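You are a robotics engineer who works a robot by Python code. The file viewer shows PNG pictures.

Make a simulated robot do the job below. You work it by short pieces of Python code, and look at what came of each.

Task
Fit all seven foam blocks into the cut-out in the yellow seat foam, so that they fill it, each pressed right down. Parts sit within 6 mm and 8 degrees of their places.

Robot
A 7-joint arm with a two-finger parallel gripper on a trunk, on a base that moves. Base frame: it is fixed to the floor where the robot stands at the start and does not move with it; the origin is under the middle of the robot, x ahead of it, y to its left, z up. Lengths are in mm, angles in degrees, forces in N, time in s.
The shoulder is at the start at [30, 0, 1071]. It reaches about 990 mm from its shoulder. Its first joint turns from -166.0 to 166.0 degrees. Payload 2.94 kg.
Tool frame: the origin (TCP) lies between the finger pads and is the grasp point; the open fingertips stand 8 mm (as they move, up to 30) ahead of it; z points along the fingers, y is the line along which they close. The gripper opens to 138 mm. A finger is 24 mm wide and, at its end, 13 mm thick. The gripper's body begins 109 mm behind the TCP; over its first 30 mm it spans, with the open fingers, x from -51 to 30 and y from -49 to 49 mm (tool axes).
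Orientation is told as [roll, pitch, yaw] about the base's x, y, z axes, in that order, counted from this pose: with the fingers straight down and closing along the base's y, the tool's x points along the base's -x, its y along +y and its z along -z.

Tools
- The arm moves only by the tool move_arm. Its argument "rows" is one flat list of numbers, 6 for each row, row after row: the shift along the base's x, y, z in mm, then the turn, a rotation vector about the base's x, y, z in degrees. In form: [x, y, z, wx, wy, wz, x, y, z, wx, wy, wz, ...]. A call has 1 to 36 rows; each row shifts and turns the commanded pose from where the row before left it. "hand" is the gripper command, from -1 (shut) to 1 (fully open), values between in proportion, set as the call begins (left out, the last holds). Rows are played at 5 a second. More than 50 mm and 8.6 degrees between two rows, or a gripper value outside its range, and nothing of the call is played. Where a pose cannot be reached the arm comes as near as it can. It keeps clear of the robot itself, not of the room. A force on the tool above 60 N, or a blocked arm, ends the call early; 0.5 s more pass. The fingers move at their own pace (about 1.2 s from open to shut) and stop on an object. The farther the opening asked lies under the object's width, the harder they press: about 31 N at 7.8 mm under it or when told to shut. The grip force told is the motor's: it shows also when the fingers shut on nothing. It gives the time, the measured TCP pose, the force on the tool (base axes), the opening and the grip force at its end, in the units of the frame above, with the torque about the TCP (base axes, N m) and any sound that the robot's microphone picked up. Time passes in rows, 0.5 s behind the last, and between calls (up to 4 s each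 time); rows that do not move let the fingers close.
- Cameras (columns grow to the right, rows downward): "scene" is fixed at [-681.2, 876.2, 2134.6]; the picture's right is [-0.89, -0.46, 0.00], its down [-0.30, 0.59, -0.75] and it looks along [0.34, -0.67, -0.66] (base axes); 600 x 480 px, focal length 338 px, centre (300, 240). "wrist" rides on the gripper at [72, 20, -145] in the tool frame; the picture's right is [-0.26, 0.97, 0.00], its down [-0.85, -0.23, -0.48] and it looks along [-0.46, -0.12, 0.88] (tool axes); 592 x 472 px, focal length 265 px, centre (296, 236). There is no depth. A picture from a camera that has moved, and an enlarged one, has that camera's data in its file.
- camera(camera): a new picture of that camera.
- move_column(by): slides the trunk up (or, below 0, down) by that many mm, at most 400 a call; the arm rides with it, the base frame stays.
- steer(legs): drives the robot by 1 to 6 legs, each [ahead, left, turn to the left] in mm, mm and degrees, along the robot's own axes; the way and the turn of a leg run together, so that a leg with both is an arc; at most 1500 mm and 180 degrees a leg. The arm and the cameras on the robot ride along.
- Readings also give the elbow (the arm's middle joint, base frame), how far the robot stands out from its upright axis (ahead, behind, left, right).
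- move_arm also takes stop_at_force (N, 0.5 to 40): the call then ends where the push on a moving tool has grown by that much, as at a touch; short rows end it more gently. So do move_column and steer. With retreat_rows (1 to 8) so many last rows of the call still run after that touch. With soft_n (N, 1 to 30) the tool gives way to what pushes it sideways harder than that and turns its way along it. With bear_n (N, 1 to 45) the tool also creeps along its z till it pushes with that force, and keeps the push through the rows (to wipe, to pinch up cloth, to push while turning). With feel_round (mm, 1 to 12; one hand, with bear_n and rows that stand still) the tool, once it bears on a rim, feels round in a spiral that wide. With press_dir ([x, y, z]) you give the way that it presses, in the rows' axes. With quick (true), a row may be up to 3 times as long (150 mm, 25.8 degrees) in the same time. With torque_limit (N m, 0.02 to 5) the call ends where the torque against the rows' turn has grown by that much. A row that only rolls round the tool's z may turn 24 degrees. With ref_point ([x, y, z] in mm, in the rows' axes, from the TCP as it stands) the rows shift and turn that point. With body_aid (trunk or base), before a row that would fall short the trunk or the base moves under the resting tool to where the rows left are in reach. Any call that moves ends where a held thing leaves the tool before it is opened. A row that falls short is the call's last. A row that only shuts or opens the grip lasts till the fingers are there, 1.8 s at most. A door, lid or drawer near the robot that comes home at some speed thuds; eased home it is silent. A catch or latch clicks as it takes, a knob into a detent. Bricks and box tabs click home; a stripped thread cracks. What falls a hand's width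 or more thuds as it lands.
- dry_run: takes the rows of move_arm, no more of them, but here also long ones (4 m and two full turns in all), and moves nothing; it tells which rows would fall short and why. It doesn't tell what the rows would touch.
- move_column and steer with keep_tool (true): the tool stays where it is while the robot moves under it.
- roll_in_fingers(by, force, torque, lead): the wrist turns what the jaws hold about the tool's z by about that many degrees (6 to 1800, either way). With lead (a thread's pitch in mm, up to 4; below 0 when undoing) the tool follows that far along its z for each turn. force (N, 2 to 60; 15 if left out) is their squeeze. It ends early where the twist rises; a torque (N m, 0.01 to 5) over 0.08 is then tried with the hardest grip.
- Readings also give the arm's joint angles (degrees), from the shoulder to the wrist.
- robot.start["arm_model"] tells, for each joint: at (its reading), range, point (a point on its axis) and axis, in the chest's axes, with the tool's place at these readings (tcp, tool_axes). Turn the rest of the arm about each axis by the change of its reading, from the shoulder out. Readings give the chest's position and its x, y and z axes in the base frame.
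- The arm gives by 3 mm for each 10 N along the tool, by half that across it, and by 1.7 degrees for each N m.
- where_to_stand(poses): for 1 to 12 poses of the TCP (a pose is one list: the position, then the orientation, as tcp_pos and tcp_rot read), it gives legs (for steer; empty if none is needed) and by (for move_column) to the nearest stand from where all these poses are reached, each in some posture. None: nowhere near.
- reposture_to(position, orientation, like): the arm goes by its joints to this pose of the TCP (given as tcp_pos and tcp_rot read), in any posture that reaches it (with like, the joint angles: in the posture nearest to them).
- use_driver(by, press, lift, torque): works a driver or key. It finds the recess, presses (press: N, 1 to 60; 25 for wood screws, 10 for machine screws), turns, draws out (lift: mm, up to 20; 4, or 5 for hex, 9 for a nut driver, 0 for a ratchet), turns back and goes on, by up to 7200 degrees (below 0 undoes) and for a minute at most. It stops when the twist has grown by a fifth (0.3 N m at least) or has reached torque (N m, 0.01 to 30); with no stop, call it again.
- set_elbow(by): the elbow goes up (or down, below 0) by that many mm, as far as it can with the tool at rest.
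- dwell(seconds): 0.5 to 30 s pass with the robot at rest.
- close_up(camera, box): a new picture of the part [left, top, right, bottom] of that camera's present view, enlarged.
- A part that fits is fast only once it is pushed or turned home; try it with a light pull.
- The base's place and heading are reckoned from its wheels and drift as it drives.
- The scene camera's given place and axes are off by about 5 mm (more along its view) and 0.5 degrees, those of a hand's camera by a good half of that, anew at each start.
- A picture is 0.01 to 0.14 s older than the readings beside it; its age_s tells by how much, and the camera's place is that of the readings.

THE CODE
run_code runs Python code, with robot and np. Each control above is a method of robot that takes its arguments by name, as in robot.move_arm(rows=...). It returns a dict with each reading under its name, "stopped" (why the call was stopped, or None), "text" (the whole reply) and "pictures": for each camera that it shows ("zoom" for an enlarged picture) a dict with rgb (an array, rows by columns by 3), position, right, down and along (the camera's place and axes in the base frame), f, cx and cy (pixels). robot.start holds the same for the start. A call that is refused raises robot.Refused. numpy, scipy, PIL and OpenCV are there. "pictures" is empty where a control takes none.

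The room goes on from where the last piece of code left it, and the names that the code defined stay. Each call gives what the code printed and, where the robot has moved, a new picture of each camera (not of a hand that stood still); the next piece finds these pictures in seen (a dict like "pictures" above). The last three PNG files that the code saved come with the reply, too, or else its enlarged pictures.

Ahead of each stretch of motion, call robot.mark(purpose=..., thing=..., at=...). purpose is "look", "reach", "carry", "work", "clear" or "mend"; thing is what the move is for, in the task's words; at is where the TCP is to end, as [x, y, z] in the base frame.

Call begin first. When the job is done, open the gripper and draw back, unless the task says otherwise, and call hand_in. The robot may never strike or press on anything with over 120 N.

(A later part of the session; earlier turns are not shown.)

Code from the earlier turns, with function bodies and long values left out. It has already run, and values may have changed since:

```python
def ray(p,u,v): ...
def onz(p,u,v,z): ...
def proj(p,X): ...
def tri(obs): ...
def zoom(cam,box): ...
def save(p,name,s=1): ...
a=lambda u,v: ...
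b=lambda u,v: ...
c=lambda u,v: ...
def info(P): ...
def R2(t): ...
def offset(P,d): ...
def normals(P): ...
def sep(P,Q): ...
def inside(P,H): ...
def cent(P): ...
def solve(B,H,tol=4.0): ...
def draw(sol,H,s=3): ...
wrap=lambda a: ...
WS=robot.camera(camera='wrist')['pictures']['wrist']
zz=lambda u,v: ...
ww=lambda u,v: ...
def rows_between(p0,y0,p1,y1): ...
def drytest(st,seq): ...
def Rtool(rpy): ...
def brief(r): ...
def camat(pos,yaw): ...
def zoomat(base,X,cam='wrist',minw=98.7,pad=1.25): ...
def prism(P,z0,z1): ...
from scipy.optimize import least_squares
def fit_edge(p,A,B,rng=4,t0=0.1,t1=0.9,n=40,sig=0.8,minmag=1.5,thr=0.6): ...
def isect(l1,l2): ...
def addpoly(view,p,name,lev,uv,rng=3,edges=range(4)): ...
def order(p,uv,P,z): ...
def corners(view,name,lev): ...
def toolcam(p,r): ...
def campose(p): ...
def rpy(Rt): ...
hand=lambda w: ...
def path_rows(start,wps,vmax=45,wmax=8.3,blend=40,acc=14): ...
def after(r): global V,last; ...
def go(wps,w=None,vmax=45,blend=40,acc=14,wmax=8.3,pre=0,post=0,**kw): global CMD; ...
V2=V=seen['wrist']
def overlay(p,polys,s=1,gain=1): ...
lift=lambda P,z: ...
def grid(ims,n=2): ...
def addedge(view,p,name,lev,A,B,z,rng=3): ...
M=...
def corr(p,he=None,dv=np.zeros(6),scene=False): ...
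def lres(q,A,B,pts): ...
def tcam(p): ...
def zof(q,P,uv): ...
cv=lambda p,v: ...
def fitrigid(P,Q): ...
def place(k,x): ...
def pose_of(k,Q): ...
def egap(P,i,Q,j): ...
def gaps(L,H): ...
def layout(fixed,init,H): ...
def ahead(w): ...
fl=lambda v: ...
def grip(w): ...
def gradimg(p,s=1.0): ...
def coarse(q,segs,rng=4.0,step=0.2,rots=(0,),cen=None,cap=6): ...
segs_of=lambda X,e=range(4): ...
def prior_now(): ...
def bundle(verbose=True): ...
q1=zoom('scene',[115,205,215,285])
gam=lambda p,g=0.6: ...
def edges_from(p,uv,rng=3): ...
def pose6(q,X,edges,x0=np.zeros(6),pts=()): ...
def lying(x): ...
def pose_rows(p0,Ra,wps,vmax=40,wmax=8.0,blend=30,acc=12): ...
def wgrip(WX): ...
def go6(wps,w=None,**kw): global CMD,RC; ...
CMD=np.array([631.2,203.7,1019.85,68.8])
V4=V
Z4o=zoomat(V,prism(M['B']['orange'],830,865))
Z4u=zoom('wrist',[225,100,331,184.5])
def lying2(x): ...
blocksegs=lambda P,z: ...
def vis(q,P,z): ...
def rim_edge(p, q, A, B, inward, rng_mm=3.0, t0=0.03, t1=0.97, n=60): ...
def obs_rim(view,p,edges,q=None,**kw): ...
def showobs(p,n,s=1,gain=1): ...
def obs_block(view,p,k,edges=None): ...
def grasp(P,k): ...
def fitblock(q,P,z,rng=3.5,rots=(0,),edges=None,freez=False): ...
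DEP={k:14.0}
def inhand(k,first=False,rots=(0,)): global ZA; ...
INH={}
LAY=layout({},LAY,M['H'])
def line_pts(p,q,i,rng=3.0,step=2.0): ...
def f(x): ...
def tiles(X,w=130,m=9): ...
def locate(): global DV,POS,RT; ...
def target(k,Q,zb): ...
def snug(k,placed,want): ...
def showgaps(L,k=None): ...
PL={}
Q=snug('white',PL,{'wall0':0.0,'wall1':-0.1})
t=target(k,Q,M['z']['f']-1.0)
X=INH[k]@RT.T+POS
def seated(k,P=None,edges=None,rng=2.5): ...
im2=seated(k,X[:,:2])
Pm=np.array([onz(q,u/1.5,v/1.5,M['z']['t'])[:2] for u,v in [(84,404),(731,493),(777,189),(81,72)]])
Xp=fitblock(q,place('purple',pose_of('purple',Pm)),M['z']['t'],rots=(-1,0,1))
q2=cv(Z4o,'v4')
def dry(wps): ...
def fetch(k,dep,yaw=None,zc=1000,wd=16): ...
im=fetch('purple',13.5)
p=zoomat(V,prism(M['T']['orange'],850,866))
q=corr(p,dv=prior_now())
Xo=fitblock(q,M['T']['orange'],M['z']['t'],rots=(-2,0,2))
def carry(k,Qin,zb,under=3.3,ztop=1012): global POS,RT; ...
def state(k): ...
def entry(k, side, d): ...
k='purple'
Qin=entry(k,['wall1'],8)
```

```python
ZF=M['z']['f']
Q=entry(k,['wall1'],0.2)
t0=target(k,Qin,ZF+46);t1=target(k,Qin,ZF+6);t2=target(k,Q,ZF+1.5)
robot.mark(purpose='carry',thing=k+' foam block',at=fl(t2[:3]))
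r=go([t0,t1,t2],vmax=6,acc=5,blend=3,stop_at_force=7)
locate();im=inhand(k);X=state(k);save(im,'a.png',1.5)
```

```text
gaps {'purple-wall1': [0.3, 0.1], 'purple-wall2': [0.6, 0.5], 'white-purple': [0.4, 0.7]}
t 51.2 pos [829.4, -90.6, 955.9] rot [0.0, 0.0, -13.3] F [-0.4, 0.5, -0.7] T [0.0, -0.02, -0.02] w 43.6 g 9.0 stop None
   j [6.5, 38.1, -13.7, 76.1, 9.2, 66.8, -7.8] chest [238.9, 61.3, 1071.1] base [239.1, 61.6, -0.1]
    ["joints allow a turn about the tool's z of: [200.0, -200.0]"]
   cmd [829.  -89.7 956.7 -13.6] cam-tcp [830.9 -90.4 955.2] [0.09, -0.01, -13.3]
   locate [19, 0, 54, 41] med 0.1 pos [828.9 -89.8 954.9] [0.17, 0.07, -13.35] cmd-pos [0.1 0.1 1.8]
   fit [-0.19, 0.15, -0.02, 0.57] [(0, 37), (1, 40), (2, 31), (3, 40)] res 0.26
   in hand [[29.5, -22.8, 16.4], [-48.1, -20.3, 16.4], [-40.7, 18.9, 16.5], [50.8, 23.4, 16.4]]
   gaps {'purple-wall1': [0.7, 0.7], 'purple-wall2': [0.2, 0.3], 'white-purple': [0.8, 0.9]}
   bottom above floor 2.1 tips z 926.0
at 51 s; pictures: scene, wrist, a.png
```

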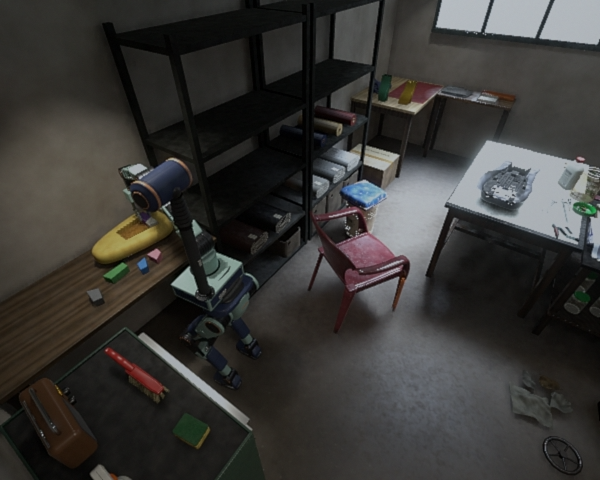

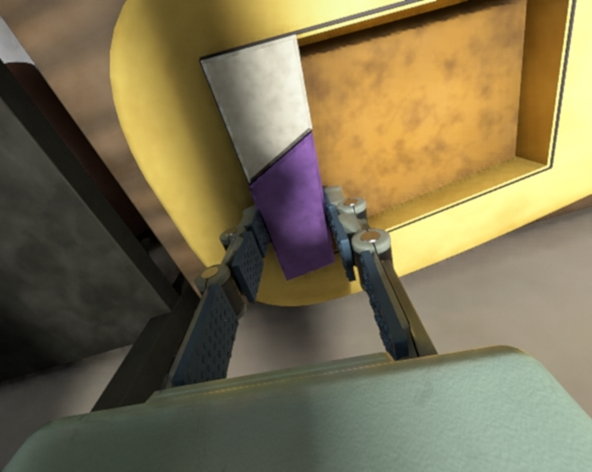

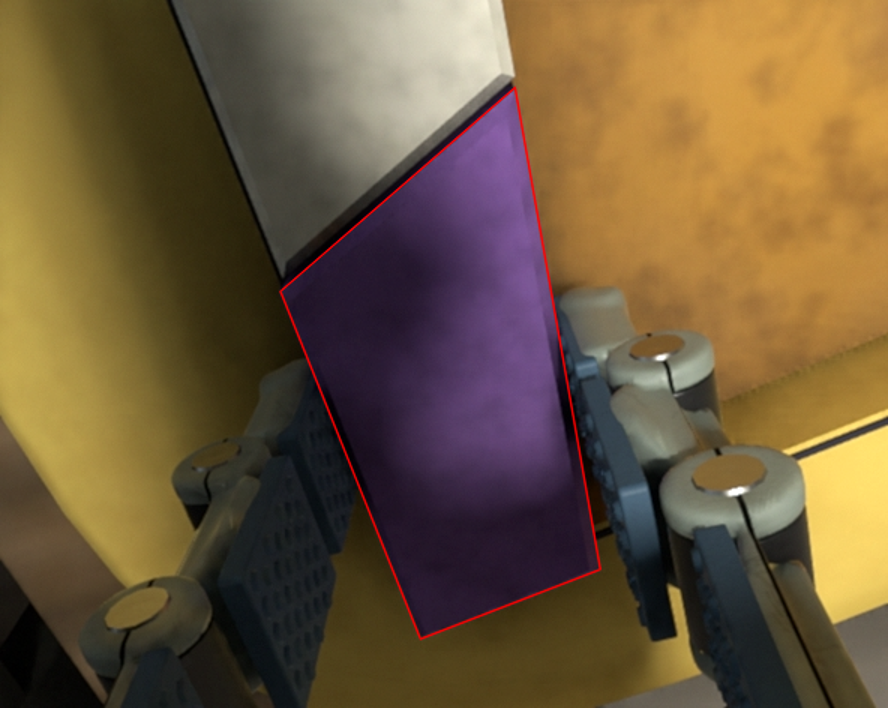

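```python
Q=entry(k,['wall1'],0.0);t1=target(k,Q,ZF+1.5);t2=target(k,Q,ZF-1.3)
robot.mark(purpose='work',thing=k+' foam block',at=fl(t2[:3]))
r=go([t1,t2],vmax=1.8,acc=1.8,blend=0.3)
robot.mark(purpose='clear',thing=k+' foam block',at=fl([*CMD[:2],1000]))
r=grip(54)
locate();ims=[seated(k,Q),seated('white')];showgaps(PL)
save(grid(ims),'a.png')
q=cv(WS,'v0')
def vline(q,uv1,uv2):
    a_=ray(q,*uv1)[:2];b_=ray(q,*uv2)[:2];return q['position'][:2],np.degrees(np.arctan2(a_[1],a_[0])),np.degrees(np.arctan2(b_[1],b_[0]))
q4c=cv(V4,'v4')
save(gam(V4,0.45)[:130,180:340],'b.png',7);save(gam(WS,0.45)[120:390,210:340],'c.png',4)
```

```text
gaps {'purple-wall1': [0.1, -0.1], 'purple-wall2': [0.6, 0.5], 'white-purple': [0.4, 0.6]}
t 52.0 pos [828.9, -90.6, 952.2] rot [0.0, 0.0, -13.9] F [0.4, 0.1, 0.4] T [0.03, -0.01, -0.01] w 43.6 g 8.8 stop None
   j [6.5, 38.2, -13.8, 76.4, 9.3, 66.4, -7.4] chest [238.9, 61.4, 1071.1] base [239.1, 61.6, -0.1]
    ["joints allow a turn about the tool's z of: [200.0, -200.0]"]
   cmd [828.7 -90.4 953.3 -13.8] cam-tcp [828.9 -90.9 952.9] [0.14, -0.01, -13.88]
t 52.6 pos [829.2, -90.6, 951.9] rot [0.0, 0.0, -13.9] F [-0.2, 0.1, 1.1] T [0.01, -0.01, -0.01] w 53.4 g 0.1 stop None
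   j [6.5, 38.3, -13.8, 76.4, 9.3, 66.4, -7.4] chest [238.9, 61.4, 1071.1] base [239.1, 61.6, -0.1]
    ['mean force: [-0.47, 0.35, -0.01]', "joints allow a turn about the tool's z of: [200.0, -200.0]"]
   cmd [828.7 -90.4 953.3 -13.8] cam-tcp [829.1 -91.  952.6] [0.14, -0.02, -13.88]
   locate [14, 0, 57, 56] med 0.06 pos [828.6 -90.2 951.9] [0.14, 0.01, -13.89] cmd-pos [ 0.1 -0.2  1.4]
   fit [-0.7, 0.65, -0.02, -0.46] [(0, 40), (1, 40), (2, 40), (3, 40)] res 0.51
   purple above floor -0.5
   fit [-0.11, 0.59, -0.2, -0.6] [(0, 40), (1, 40), (2, 40), (3, 40)] res 0.06
   white above floor -0.6
   gaps {'white-wall0': [0.2, 0.2], 'white-wall1': [1.2, 1.2], 'purple-wall1': [0.6, 0.4], 'purple-wall2': [1.3, 1.2], 'white-purple': [-0.0, 0.0]}
at 53 s; pictures: scene, wrist, a.png, b.png, c.png
```

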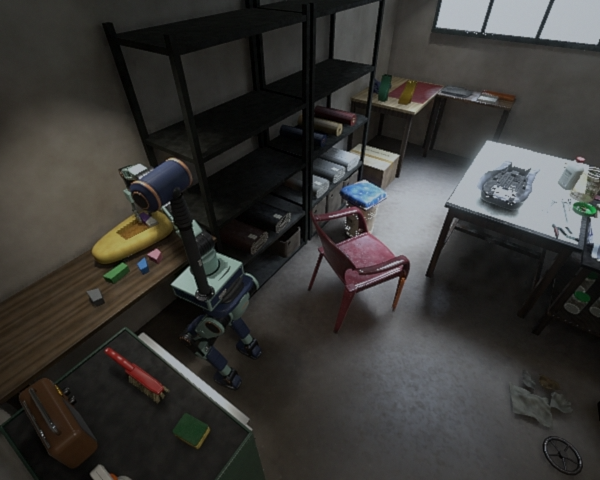

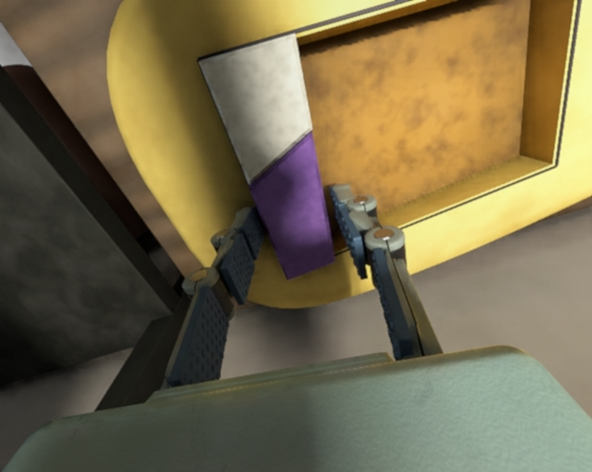

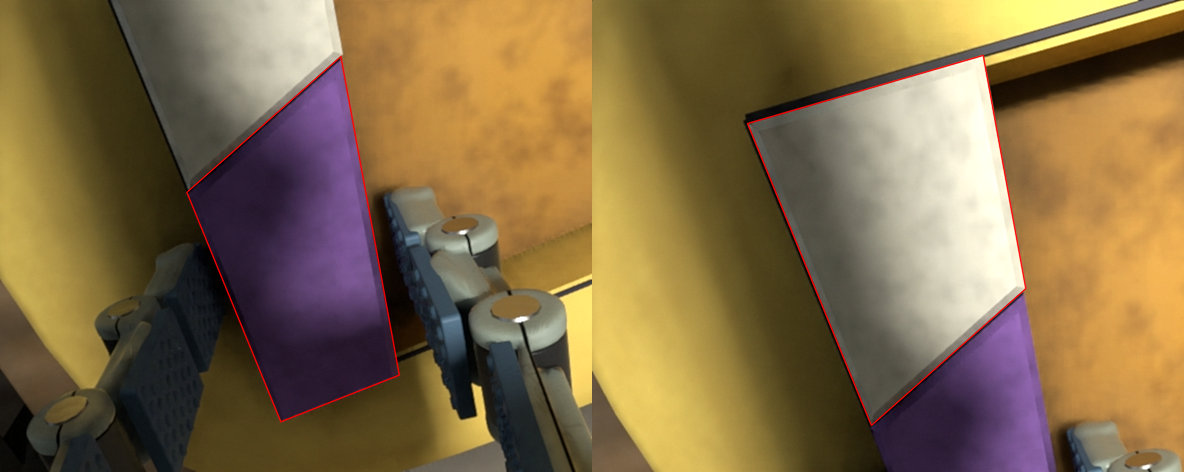

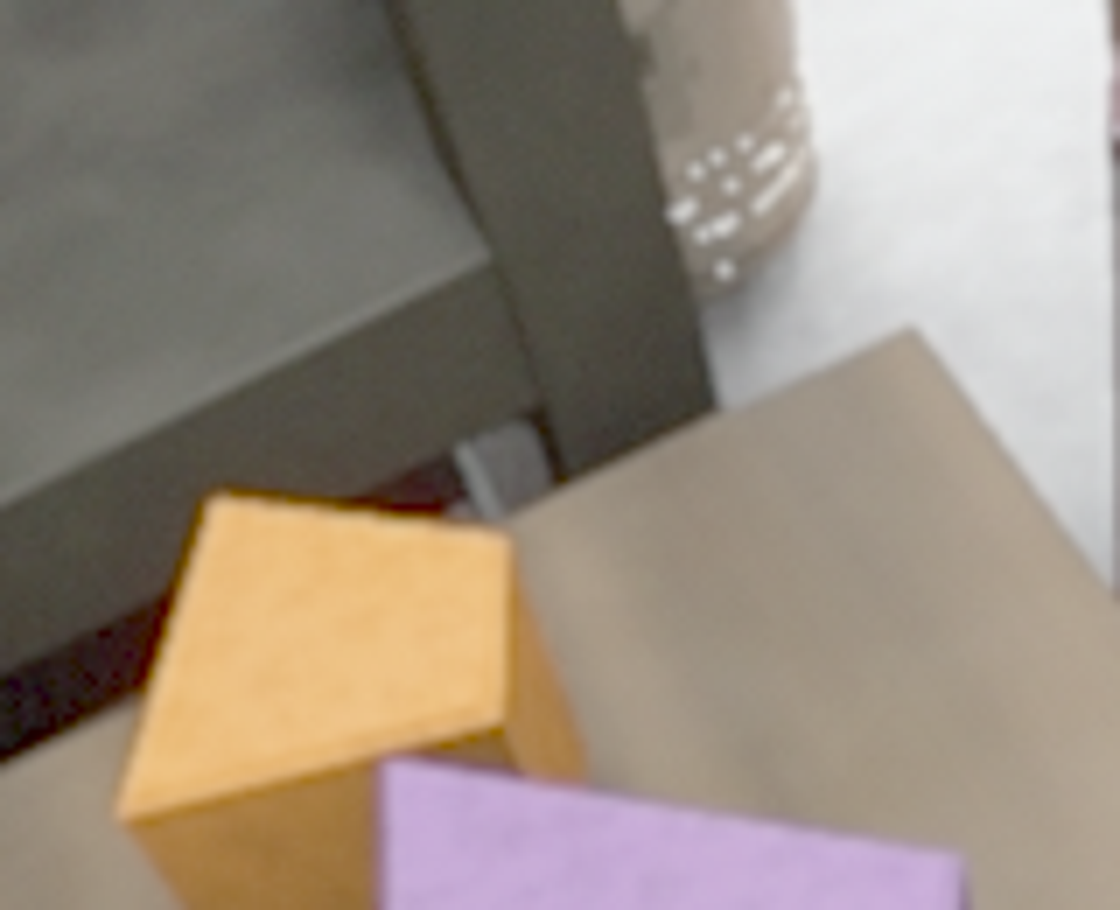

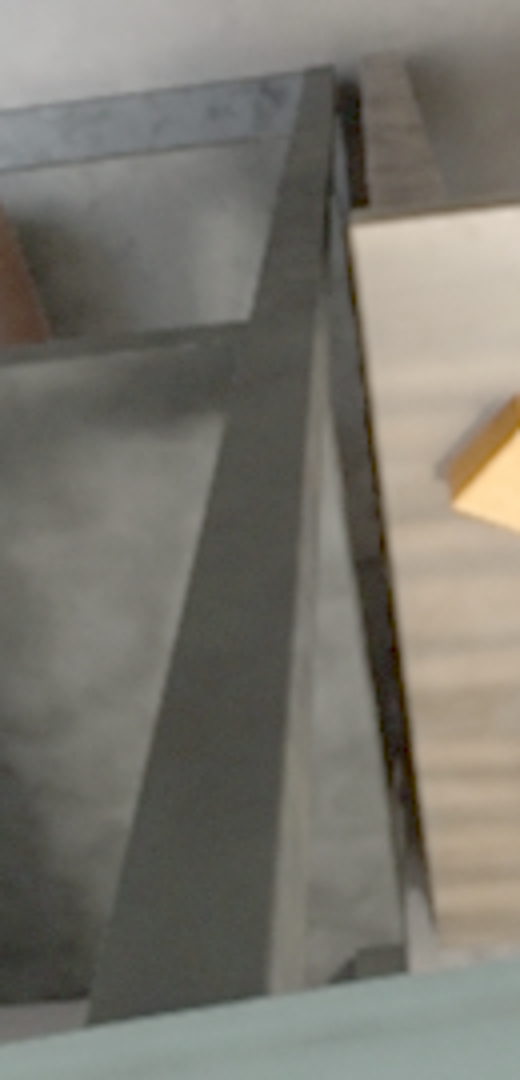

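```python
def vint(q1_,uv1,q2_,uv2):
    a_=ray(q1_,*uv1)[:2];b_=ray(q2_,*uv2)[:2];s=np.linalg.solve(np.array([a_,-b_]).T,q2_['position'][:2]-q1_['position'][:2]);return q1_['position'][:2]+s[0]*a_
q0=cv(WS,'v0');f4=lambda u,v:(180+u/7,v/7);f0=lambda u,v:(210+u/4,120+v/4)
pc1=vint(q4c,f4(668,210),q0,f0(275,900));pc2=vint(q4c,f4(500,262),q0,f0(306,900));print(pc1,pc2)
g=grasp(M['T']['orange'],'orange');Rt=Rtool([0,0,g[1]])
for pc in(pc1,pc2): print('post in tool',(np.r_[pc-g[0],0]@Rt))
def box(pos,Rt,lo,hi):
    out=[]
    for z in(lo[2],hi[2]): out.append(np.array([[lo[0],lo[1],z],[hi[0],lo[1],z],[hi[0],hi[1],z],[lo[0],hi[1],z]])@Rt.T+pos)
    return out
qq=cv(q1,'s');pos=np.array([631.2,203.7,1019.85]);Rt=Rtool([0,0,68.8])
for uv in [(215,117),(195,189),(133,172),(152,108),(150,102)]:
    d=ray(qq,uv[0]/2,uv[1]/2)@Rt;o=(qq['position']-pos)@Rt
    print(uv,[(o+d*(y-o[1])/d[1]).round() .tolist() for y in(8,22,36)])
p=zoom('scene',[90,140,190,220]);save(gam(p,0.7),'a.png',2)
for y in (56.4,-123.6):
    print(y,robot.dry_run(rows=fl([0,0,50,0,0,0]+rows_between([*CMD[:2],CMD[2]+50],CMD[3],[*g[0],960],y)+[0,0,-80,0,0,0,0,0,130,0,0,0]+rows_between([*g[0],1010],y,[849,-44,1010],y-68)+[0,0,-45,0,0,0]))['text'])
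```

```text
[ 474.6 -249. ] [ 506.5 -252.7]
post in tool [123.9  38.7   0. ]
post in tool [109.3  10.    0. ]
(215, 117) [[97.0, 8.0, -153.0], [94.0, 22.0, -162.0], [92.0, 36.0, -171.0]]
(195, 189) [[80.0, 8.0, -126.0], [78.0, 22.0, -136.0], [75.0, 36.0, -145.0]]
(133, 172) [[62.0, 8.0, -144.0], [60.0, 22.0, -154.0], [58.0, 36.0, -163.0]]
(152, 108) [[77.0, 8.0, -167.0], [75.0, 22.0, -177.0], [73.0, 36.0, -186.0]]
(150, 102) [[77.0, 8.0, -170.0], [75.0, 22.0, -179.0], [73.0, 36.0, -188.0]]
56.4 every row is in reach
-123.6 every row is in reach
at 53 s; pictures: scene, wrist, a.png
```

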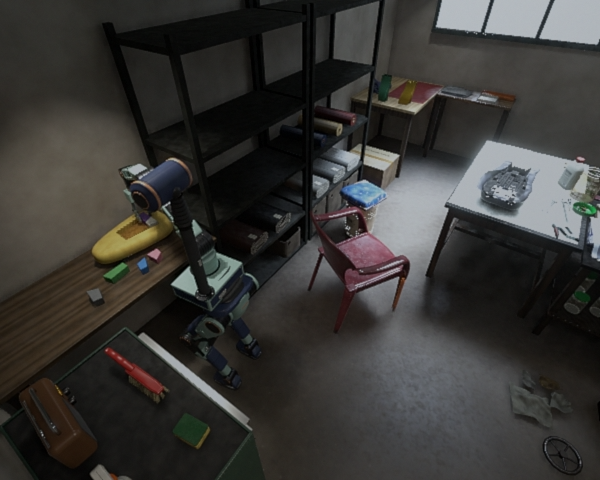

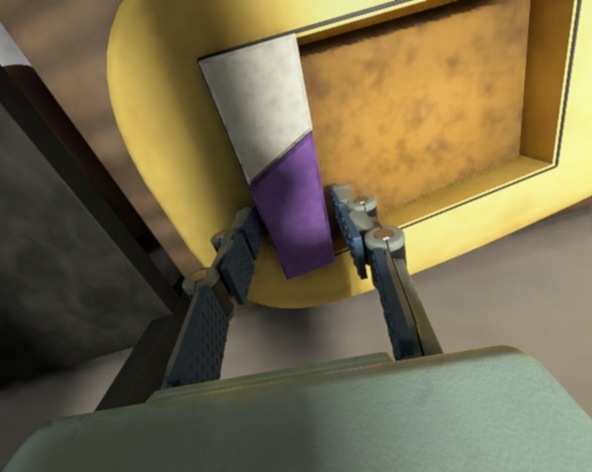

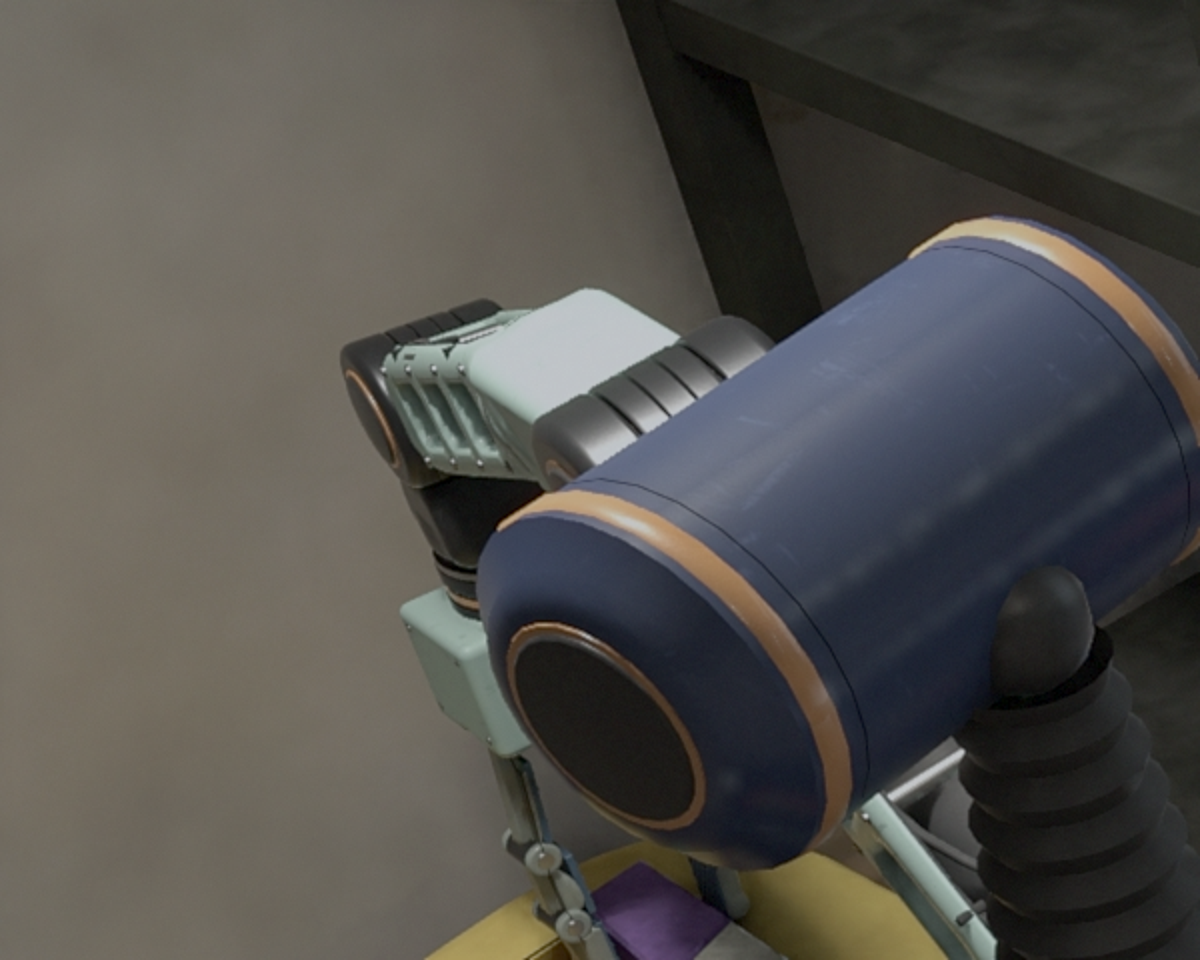

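```python
def fetch(k,dep,yaw=None,zc=1000,wd=16,off=(0,0)):
    g=grasp(M['T'][k],k);DEP[k]=dep;zg=M['z']['t']+2-dep+ahead(g[2])+0.5;y=g[1] if yaw is None else yaw+wrap(g[1]-yaw)
    wps=[[*CMD[:2],zc,CMD[3]],[*(g[0]+off),965,y],[*g[0],zg,y]];d=dry(wps);print(g,zg,d)
    assert 'every row' in d
    robot.mark(purpose='reach',thing=k+' foam block',at=fl([*g[0],zg]))
    r=go(wps,w=g[2]+wd,blend=30,acc=11)
    p=zoomat(V,prism(M['T'][k],845,866));q=corr(p,dv=prior_now());X=fitblock(q,M['T'][k],M['z']['t'],rots=(-2,0,2),freez=True);M['T'][k]=X[:,:2]
    print('   grasp now',grasp(M['T'][k],k));return overlay(q,[X],gain=1.3)
k='orange';im=fetch(k,12.5,off=(6,9));save(im,'a.png',1.5)
LAY=layout(PL,LAY,M['H']);showgaps(LAY)
```

```text
(array([ 575.3, -167.3]), np.float64(56.392472850694105), np.float64(58.65383213980734)) 880.9012728055218 every row is in reach
t 56.1 pos [575.0, -165.9, 878.8] rot [0.1, 0.0, 56.3] F [0.0, 1.1, 0.2] T [-0.02, -0.01, 0.02] w 74.3 g 0.1 stop None
   j [29.5, 17.4, -7.9, 124.6, 3.8, 38.2, -96.5] chest [238.8, 61.5, 1071.1] base [239.1, 61.6, -0.1]
    ["joints allow a turn about the tool's z of: [320.0, -140.0]"]
   cmd [ 575.3 -167.3  880.9   56.4] cam-tcp [ 574.2 -167.3  878.5] [0.06, 0.04, 56.28]
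   fit [-0.56, 0.34, 0.25, 0.48] [(0, 40), (1, 38), (2, 40), (3, 40)] res 0.31
   grasp now (array([ 574.8, -166.9]), np.float64(56.640350784854945), np.float64(58.65383213980719))
   gaps {'white-wall0': [0.2, 0.2], 'white-wall1': [1.2, 1.2], 'purple-wall1': [0.6, 0.4], 'purple-wall2': [1.3, 1.2], 'orange-wall2': [0.6, 0.5], 'grey-wall0': [0.8, 0.8], 'pink-wall0': [0.8, 0.5], 'blue-wall2': [1.0, 0.8], 'green-wall2': [0.3, 0.2], 'green-wall3': [0.6, 0.5], 'green-wall0': [0.4, 0.3], 'white-purple': [-0.0, 0.0], 'white-grey': [0.9, 0.9], 'purple-grey': [1.5, 1.4], 'purple-orange': [0.8, 0.6], 'orange-grey': [0.6, 0.6], 'orange-blue': [1.3, 1.5], 'grey-blue': [1.5, 1.5], 'grey-pink': [0.6, 0.6], 'pink-blue': [0.6, 0.7], 'pink-green': [1.2, 1.2], 'blue-green': [0.7, 0.5]}
at 56 s; pictures: scene, wrist, a.png
```

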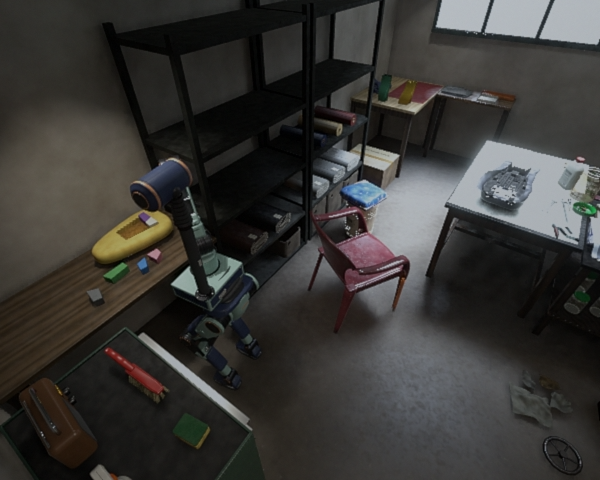

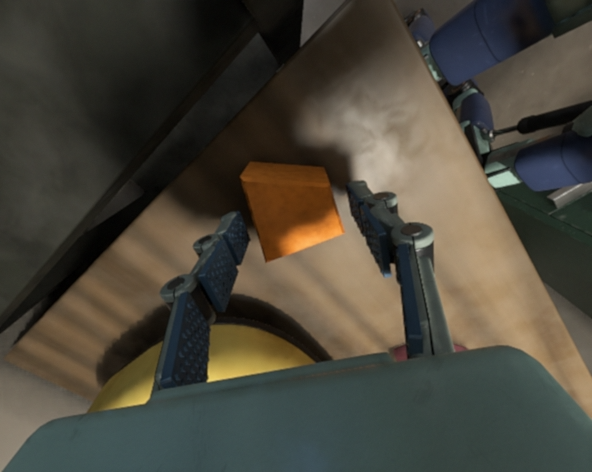

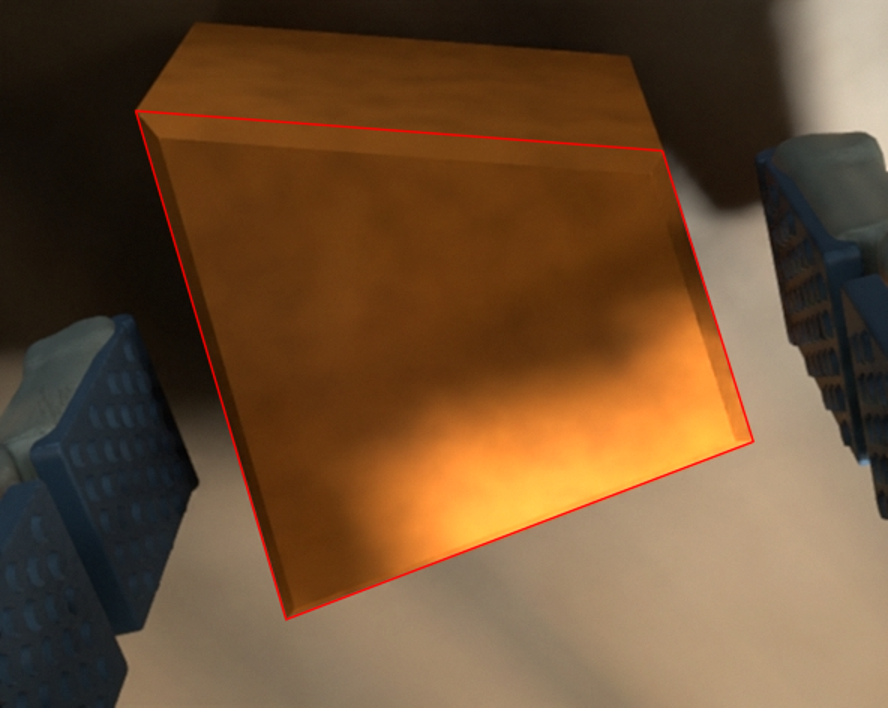

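```python
Qin=snug(k,PL,{'purple':4,'wall2':3.5});carry(k,Qin,944)
```

```text
t 56.6 pos [574.9, -165.9, 879.0] rot [0.1, 0.0, 56.4] F [0.0, -0.8, 0.2] T [0.03, 0.03, -0.01] w 58.5 g 6.5 stop None
   j [29.5, 17.3, -7.9, 124.6, 3.8, 38.3, -96.5] chest [238.9, 61.4, 1071.1] base [239.1, 61.6, -0.1]
    ['mean force: [0.29, 0.05, 0.37]', "joints allow a turn about the tool's z of: [320.0, -140.0]"]
   cmd [ 575.3 -167.3  880.9   56.4] cam-tcp [ 574.  -167.2  878.7] [0.06, 0.05, 56.28]
   fit [0.15, -0.53, 0.16, 0.53] [(0, 29), (1, 39), (2, 39), (3, 40)] res 0.63
   in hand [[-17.8, 29.5, 15.6], [19.1, 26.2, 15.6], [37.5, -26.2, 15.6], [-27.6, -30.8, 15.5]]
t 60.5 pos [849.0, -39.0, 1001.4] rot [0.2, -0.2, -12.3] F [-0.1, 0.2, -0.5] T [-0.04, -0.03, 0.05] w 58.5 g 8.6 stop None
   j [3.3, 37.1, -11.1, 69.5, 7.1, 73.9, -1.9] chest [239.0, 61.4, 1070.7] base [239.1, 61.6, -0.1]
    ["joints allow a turn about the tool's z of: [190.0, -190.0]"]
   cmd [ 849.3  -40.1 1004.3  -12.1] cam-tcp [ 848.1  -39.4 1001.9] [0.2, -0.1, -12.51]
   locate [78, 0, 27, 77] med 0.09 pos [ 849.   -39.8 1001.8] [0.27, 0.12, -12.3] cmd-pos [ 0.2 -0.3  2.5]
   fit [-0.01, 0.08, -0.07, 0.11] [(0, 38), (1, 39), (2, 36), (3, 40)] res 0.36
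   in hand [[-17.8, 29.6, 15.6], [19.1, 26.3, 15.5], [37.5, -26.1, 15.3], [-27.5, -30.8, 15.4]]
   gaps {'orange-wall2': [4.0, 3.6], 'purple-orange': [4.3, 4.4]}
   bottom above floor 49.9 tips z 974.3
at 60 s; pictures: scene, wrist, a.png
```

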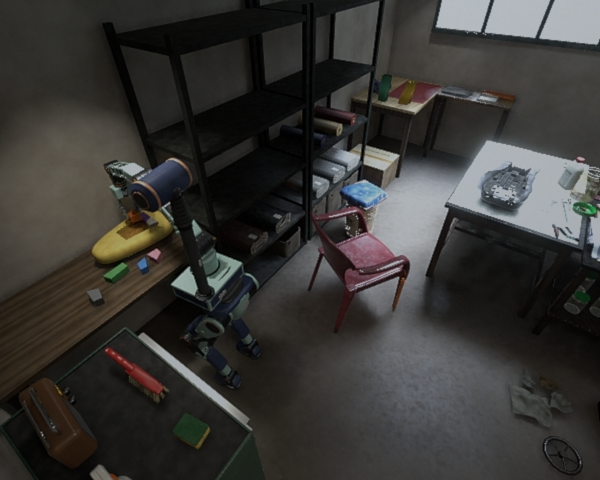

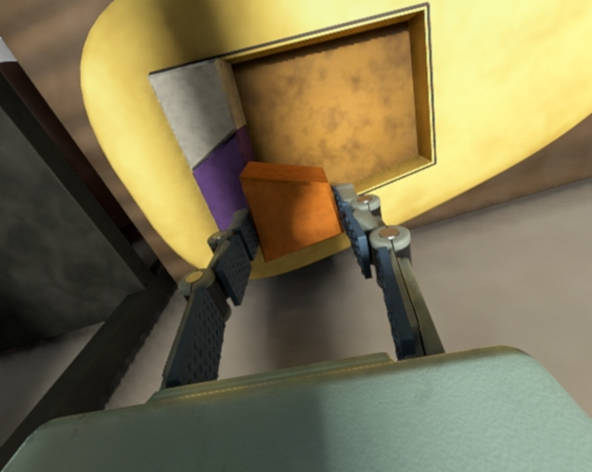

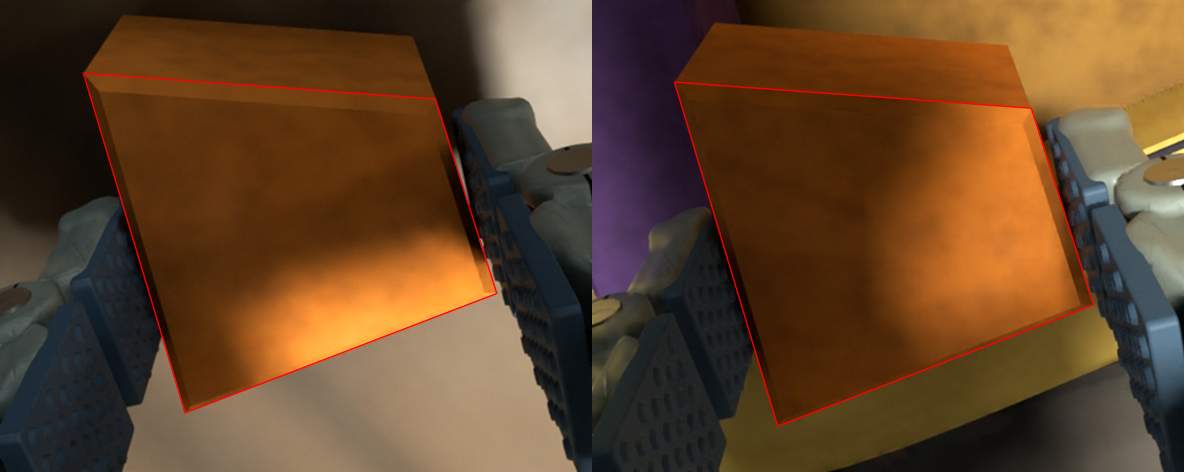

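```python
def zb_for(k,tip=939.7): return tip+ahead(last['width'])-INH[k][:,2].mean()-44
Q=snug(k,PL,{'purple':-0.4,'wall2':0.15});zb=zb_for(k)
t1=target(k,Qin,zb+4);t2=target(k,Q,zb)
robot.mark(purpose='carry',thing=k+' foam block',at=fl(t2[:3]))
r=go([t1,t2],vmax=6,acc=5,blend=3,stop_at_force=7)
locate();ims=[inhand(k),seated('white'),seated('purple',edges=[0,2,3])];X=state(k);showgaps(PL);save(grid(ims,3),'a.png')
```

```text
t 62.6 pos [851.9, -47.4, 968.0] rot [0.1, -0.1, -11.8] F [-0.2, -0.1, -0.8] T [-0.01, 0.0, -0.04] w 58.5 g 8.6 stop None
   j [3.9, 39.2, -10.7, 71.7, 7.3, 69.7, -3.1] chest [238.9, 61.4, 1070.8] base [239.1, 61.6, -0.1]
    ["joints allow a turn about the tool's z of: [200.0, -190.0]"]
   cmd [852.6 -46.  969.7 -11.8] cam-tcp [850.7 -44.7 967.5] [0.13, -0.16, -11.87]
   locate [27, 0, 28, 68] med 0.15 pos [851.5 -45.1 967.3] [0.21, -0.02, -11.81] cmd-pos [ 1.1 -0.9  2.4]
   fit [-0.03, 0.01, 0.02, 0.08] [(0, 39), (1, 40), (2, 35), (3, 40)] res 0.6
   in hand [[-17.7, 29.6, 15.5], [19.2, 26.3, 15.4], [37.6, -26.1, 15.2], [-27.5, -30.8, 15.4]]
   fit [0.01, -0.21, 0.16, -0.55] [(0, 40), (1, 40), (2, 40), (3, 40)] res 0.42
   white above floor -0.5
   fit [-2.27, 0.71, 0.09, -0.0] [(0, 32), (2, 17), (3, 40)] res 1.23
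   purple above floor -0.0
   gaps {'orange-wall2': [1.0, 1.1], 'purple-orange': [-0.0, -0.3]}
   bottom above floor 15.4 tips z 939.8
   gaps {'white-wall0': [0.2, 0.3], 'white-wall1': [0.9, 1.1], 'purple-wall1': [0.8, 0.7], 'purple-wall2': [3.6, 3.5], 'white-purple': [-2.2, -2.0]}
at 63 s; pictures: scene, wrist, a.png
```

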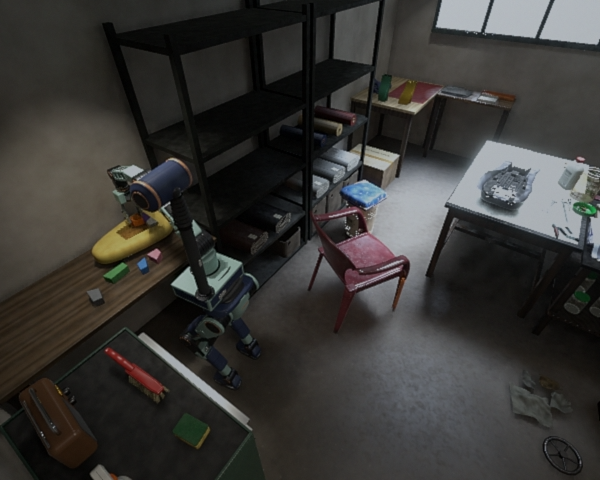

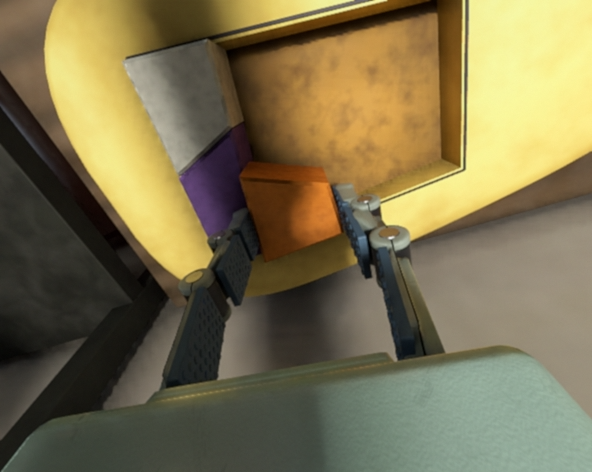

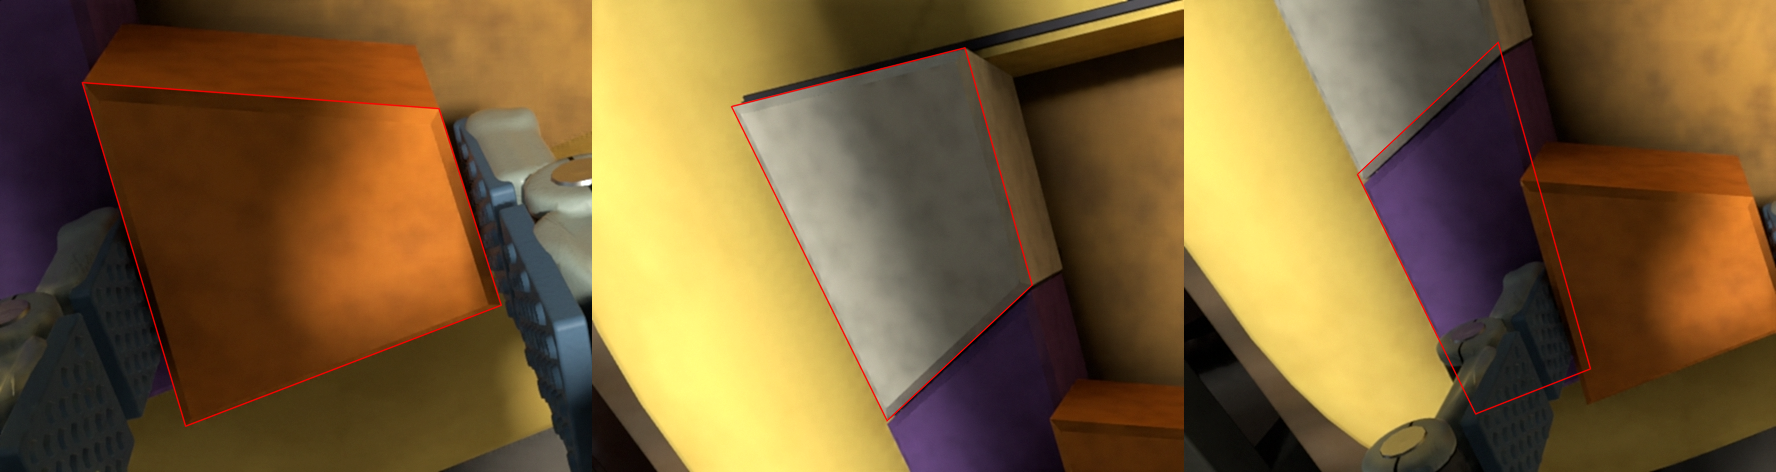

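```python
PL['purple']=PL['purple']+[2.27,-0.8]
robot.mark(purpose='clear',thing=k+' foam block',at=fl([*CMD[:2],1000]))
r=grip(66)
locate();im=seated(k,X[:,:2]);showgaps(PL);save(im,'a.png',1.5)
```

```text
t 63.1 pos [851.9, -47.6, 967.9] rot [0.1, -0.1, -11.8] F [-0.2, -0.2, 0.3] T [-0.01, 0.0, -0.04] w 65.5 g 0.0 stop None
   j [4.0, 39.2, -10.7, 71.6, 7.3, 69.6, -3.1] chest [238.9, 61.4, 1070.8] base [239.1, 61.6, -0.1]
    ['mean force: [0.1, -0.26, -0.01]', "joints allow a turn about the tool's z of: [200.0, -190.0]"]
   cmd [852.6 -46.  969.7 -11.8] cam-tcp [850.7 -44.9 967.4] [0.13, -0.16, -11.88]
   locate [27, 0, 58, 68] med 0.11 pos [851.4 -45.4 967.1] [0.32, -0.02, -11.83] cmd-pos [ 1.2 -0.6  2.6]
   fit [-0.92, 2.36, -3.68, 0.34] [(0, 40), (1, 17), (2, 37), (3, 13)] res 4.12
   orange above floor 0.3
   gaps {'white-wall0': [0.2, 0.3], 'white-wall1': [0.9, 1.1], 'purple-wall1': [0.5, 0.4], 'purple-wall2': [1.3, 1.2], 'orange-wall2': [4.3, 0.5], 'white-purple': [-0.1, 0.0], 'purple-orange': [0.1, 4.0]}
at 63 s; pictures: scene, wrist, a.png
```

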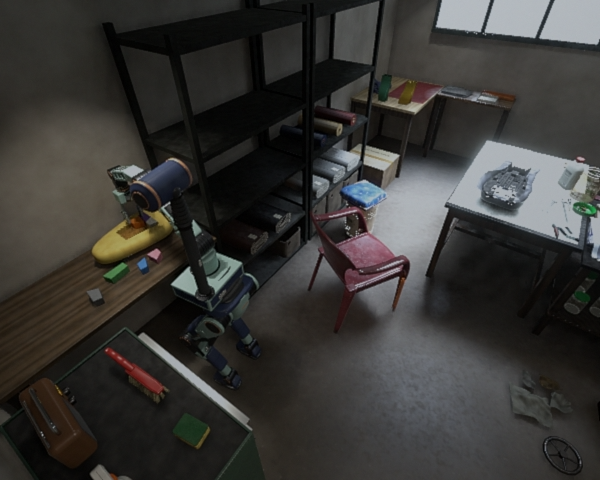

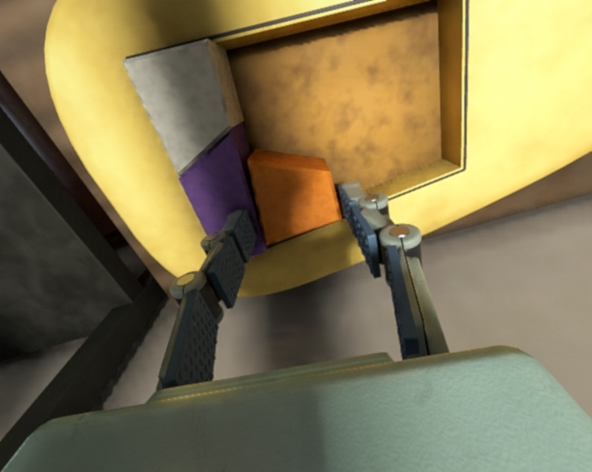

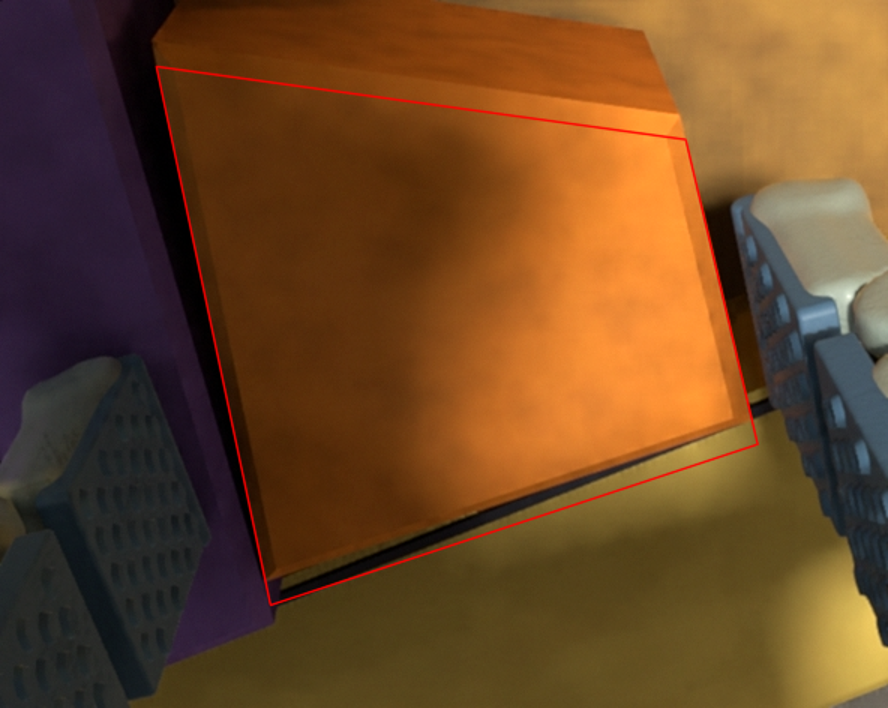

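```python
def seated(k,P=None,edges=None,rng=1.5,rots=(0,),freez=None):
    P=PL[k] if P is None else P;z=ZF+43.5;p=zoomat(V,prism(offset(P,rng),z-16,z+2));q=corr(p,dv=DV)
    X=fitblock(q,P,z,rng=rng,edges=edges,rots=rots,freez=(edges is None) if freez is None else freez);PL[k]=X[:,:2];print('  ',k,'above floor',(X[0,2]-z).round(1));return overlay(q,[X],gain=1.3)
V=seen['wrist'];locate()
im=seated(k,PL[k],rng=6,rots=(-2,-1,0,1,2));showgaps(PL);print(pose_of(k,PL[k])-pose_of(k,LAY[k]))
save(im,'a.png',1.5)
Qin=entry('grey',['white','purple'],22)
save(draw({**PL,'grey':Qin},M['H']),'b.png')
```

```text
locate [27, 0, 57, 68] med 0.11 pos [851.4 -45.3 967.1] [0.31, -0.02, -11.83] cmd-pos [ 1.2 -0.6  2.6]
   fit [-2.34, 0.55, 0.0, -0.46] [(0, 40), (1, 37), (2, 40), (3, 19)] res 0.62
   orange above floor -0.5
   gaps {'white-wall0': [0.2, 0.3], 'white-wall1': [0.9, 1.1], 'purple-wall1': [0.5, 0.4], 'purple-wall2': [1.3, 1.2], 'orange-wall2': [6.7, 2.9], 'white-purple': [-0.1, 0.0], 'purple-orange': [-0.0, 3.9]}
[-3.8  2.2 -3.4]
   gaps {'grey-wall0': [1.3, 1.3], 'white-grey': [21.7, 21.8], 'purple-grey': [22.3, 22.3], 'orange-grey': [2.4, 0.2]}
at 63 s; pictures: a.png, b.png
```

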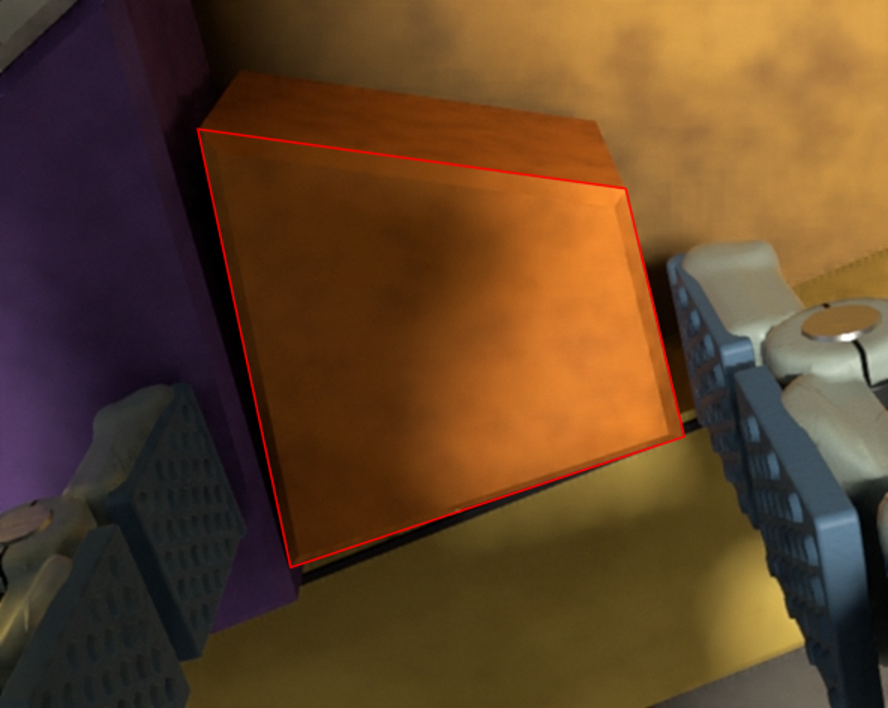

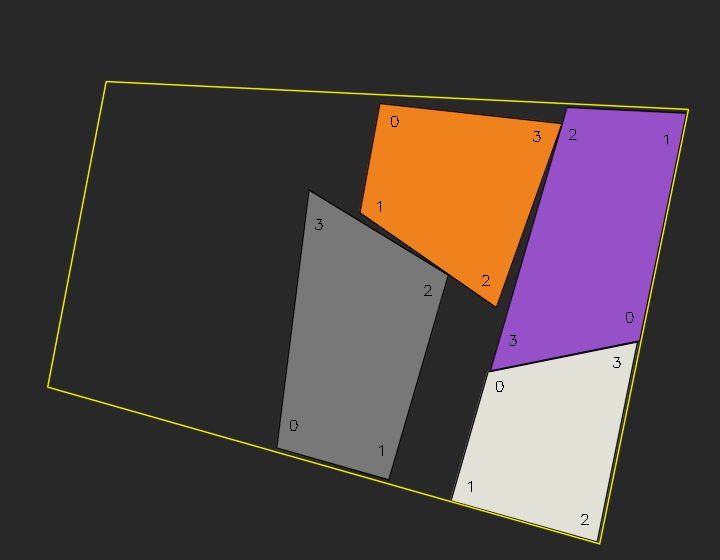

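```python
for kk in('grey','green','blue','pink'): M['T'][kk]=M['B'][kk].copy()
k='grey';im=fetch(k,10.5,zc=1005);save(im,'a.png',1.5)
```

```text
(array([670. , 404.8]), np.float64(-21.848717745325303), np.float64(47.253461082157486)) 884.0882062745928 every row is in reach
t 67.0 pos [671.2, 403.0, 881.4] rot [0.0, 0.0, -21.8] F [-1.0, 0.9, 0.8] T [-0.02, 0.0, 0.02] w 62.8 g 0.1 stop None
   j [-42.6, 34.9, -2.9, 93.8, 2.1, 51.3, 60.7] chest [238.9, 61.3, 1070.8] base [239.1, 61.6, -0.1]
    ["joints allow a turn about the tool's z of: [150.0, -280.0]"]
   cmd [670.  404.8 884.1 -21.8] cam-tcp [671.3 404.9 883.3] [0.04, -0.05, -21.93]
   fit [-0.39, -1.22, 0.19, -0.24] [(0, 40), (2, 40), (3, 40)] res 0.29
   grasp now (array([669.6, 403.6]), np.float64(-21.65558034342837), np.float64(47.25346108215743))
at 67 s; pictures: scene, wrist, a.png
```

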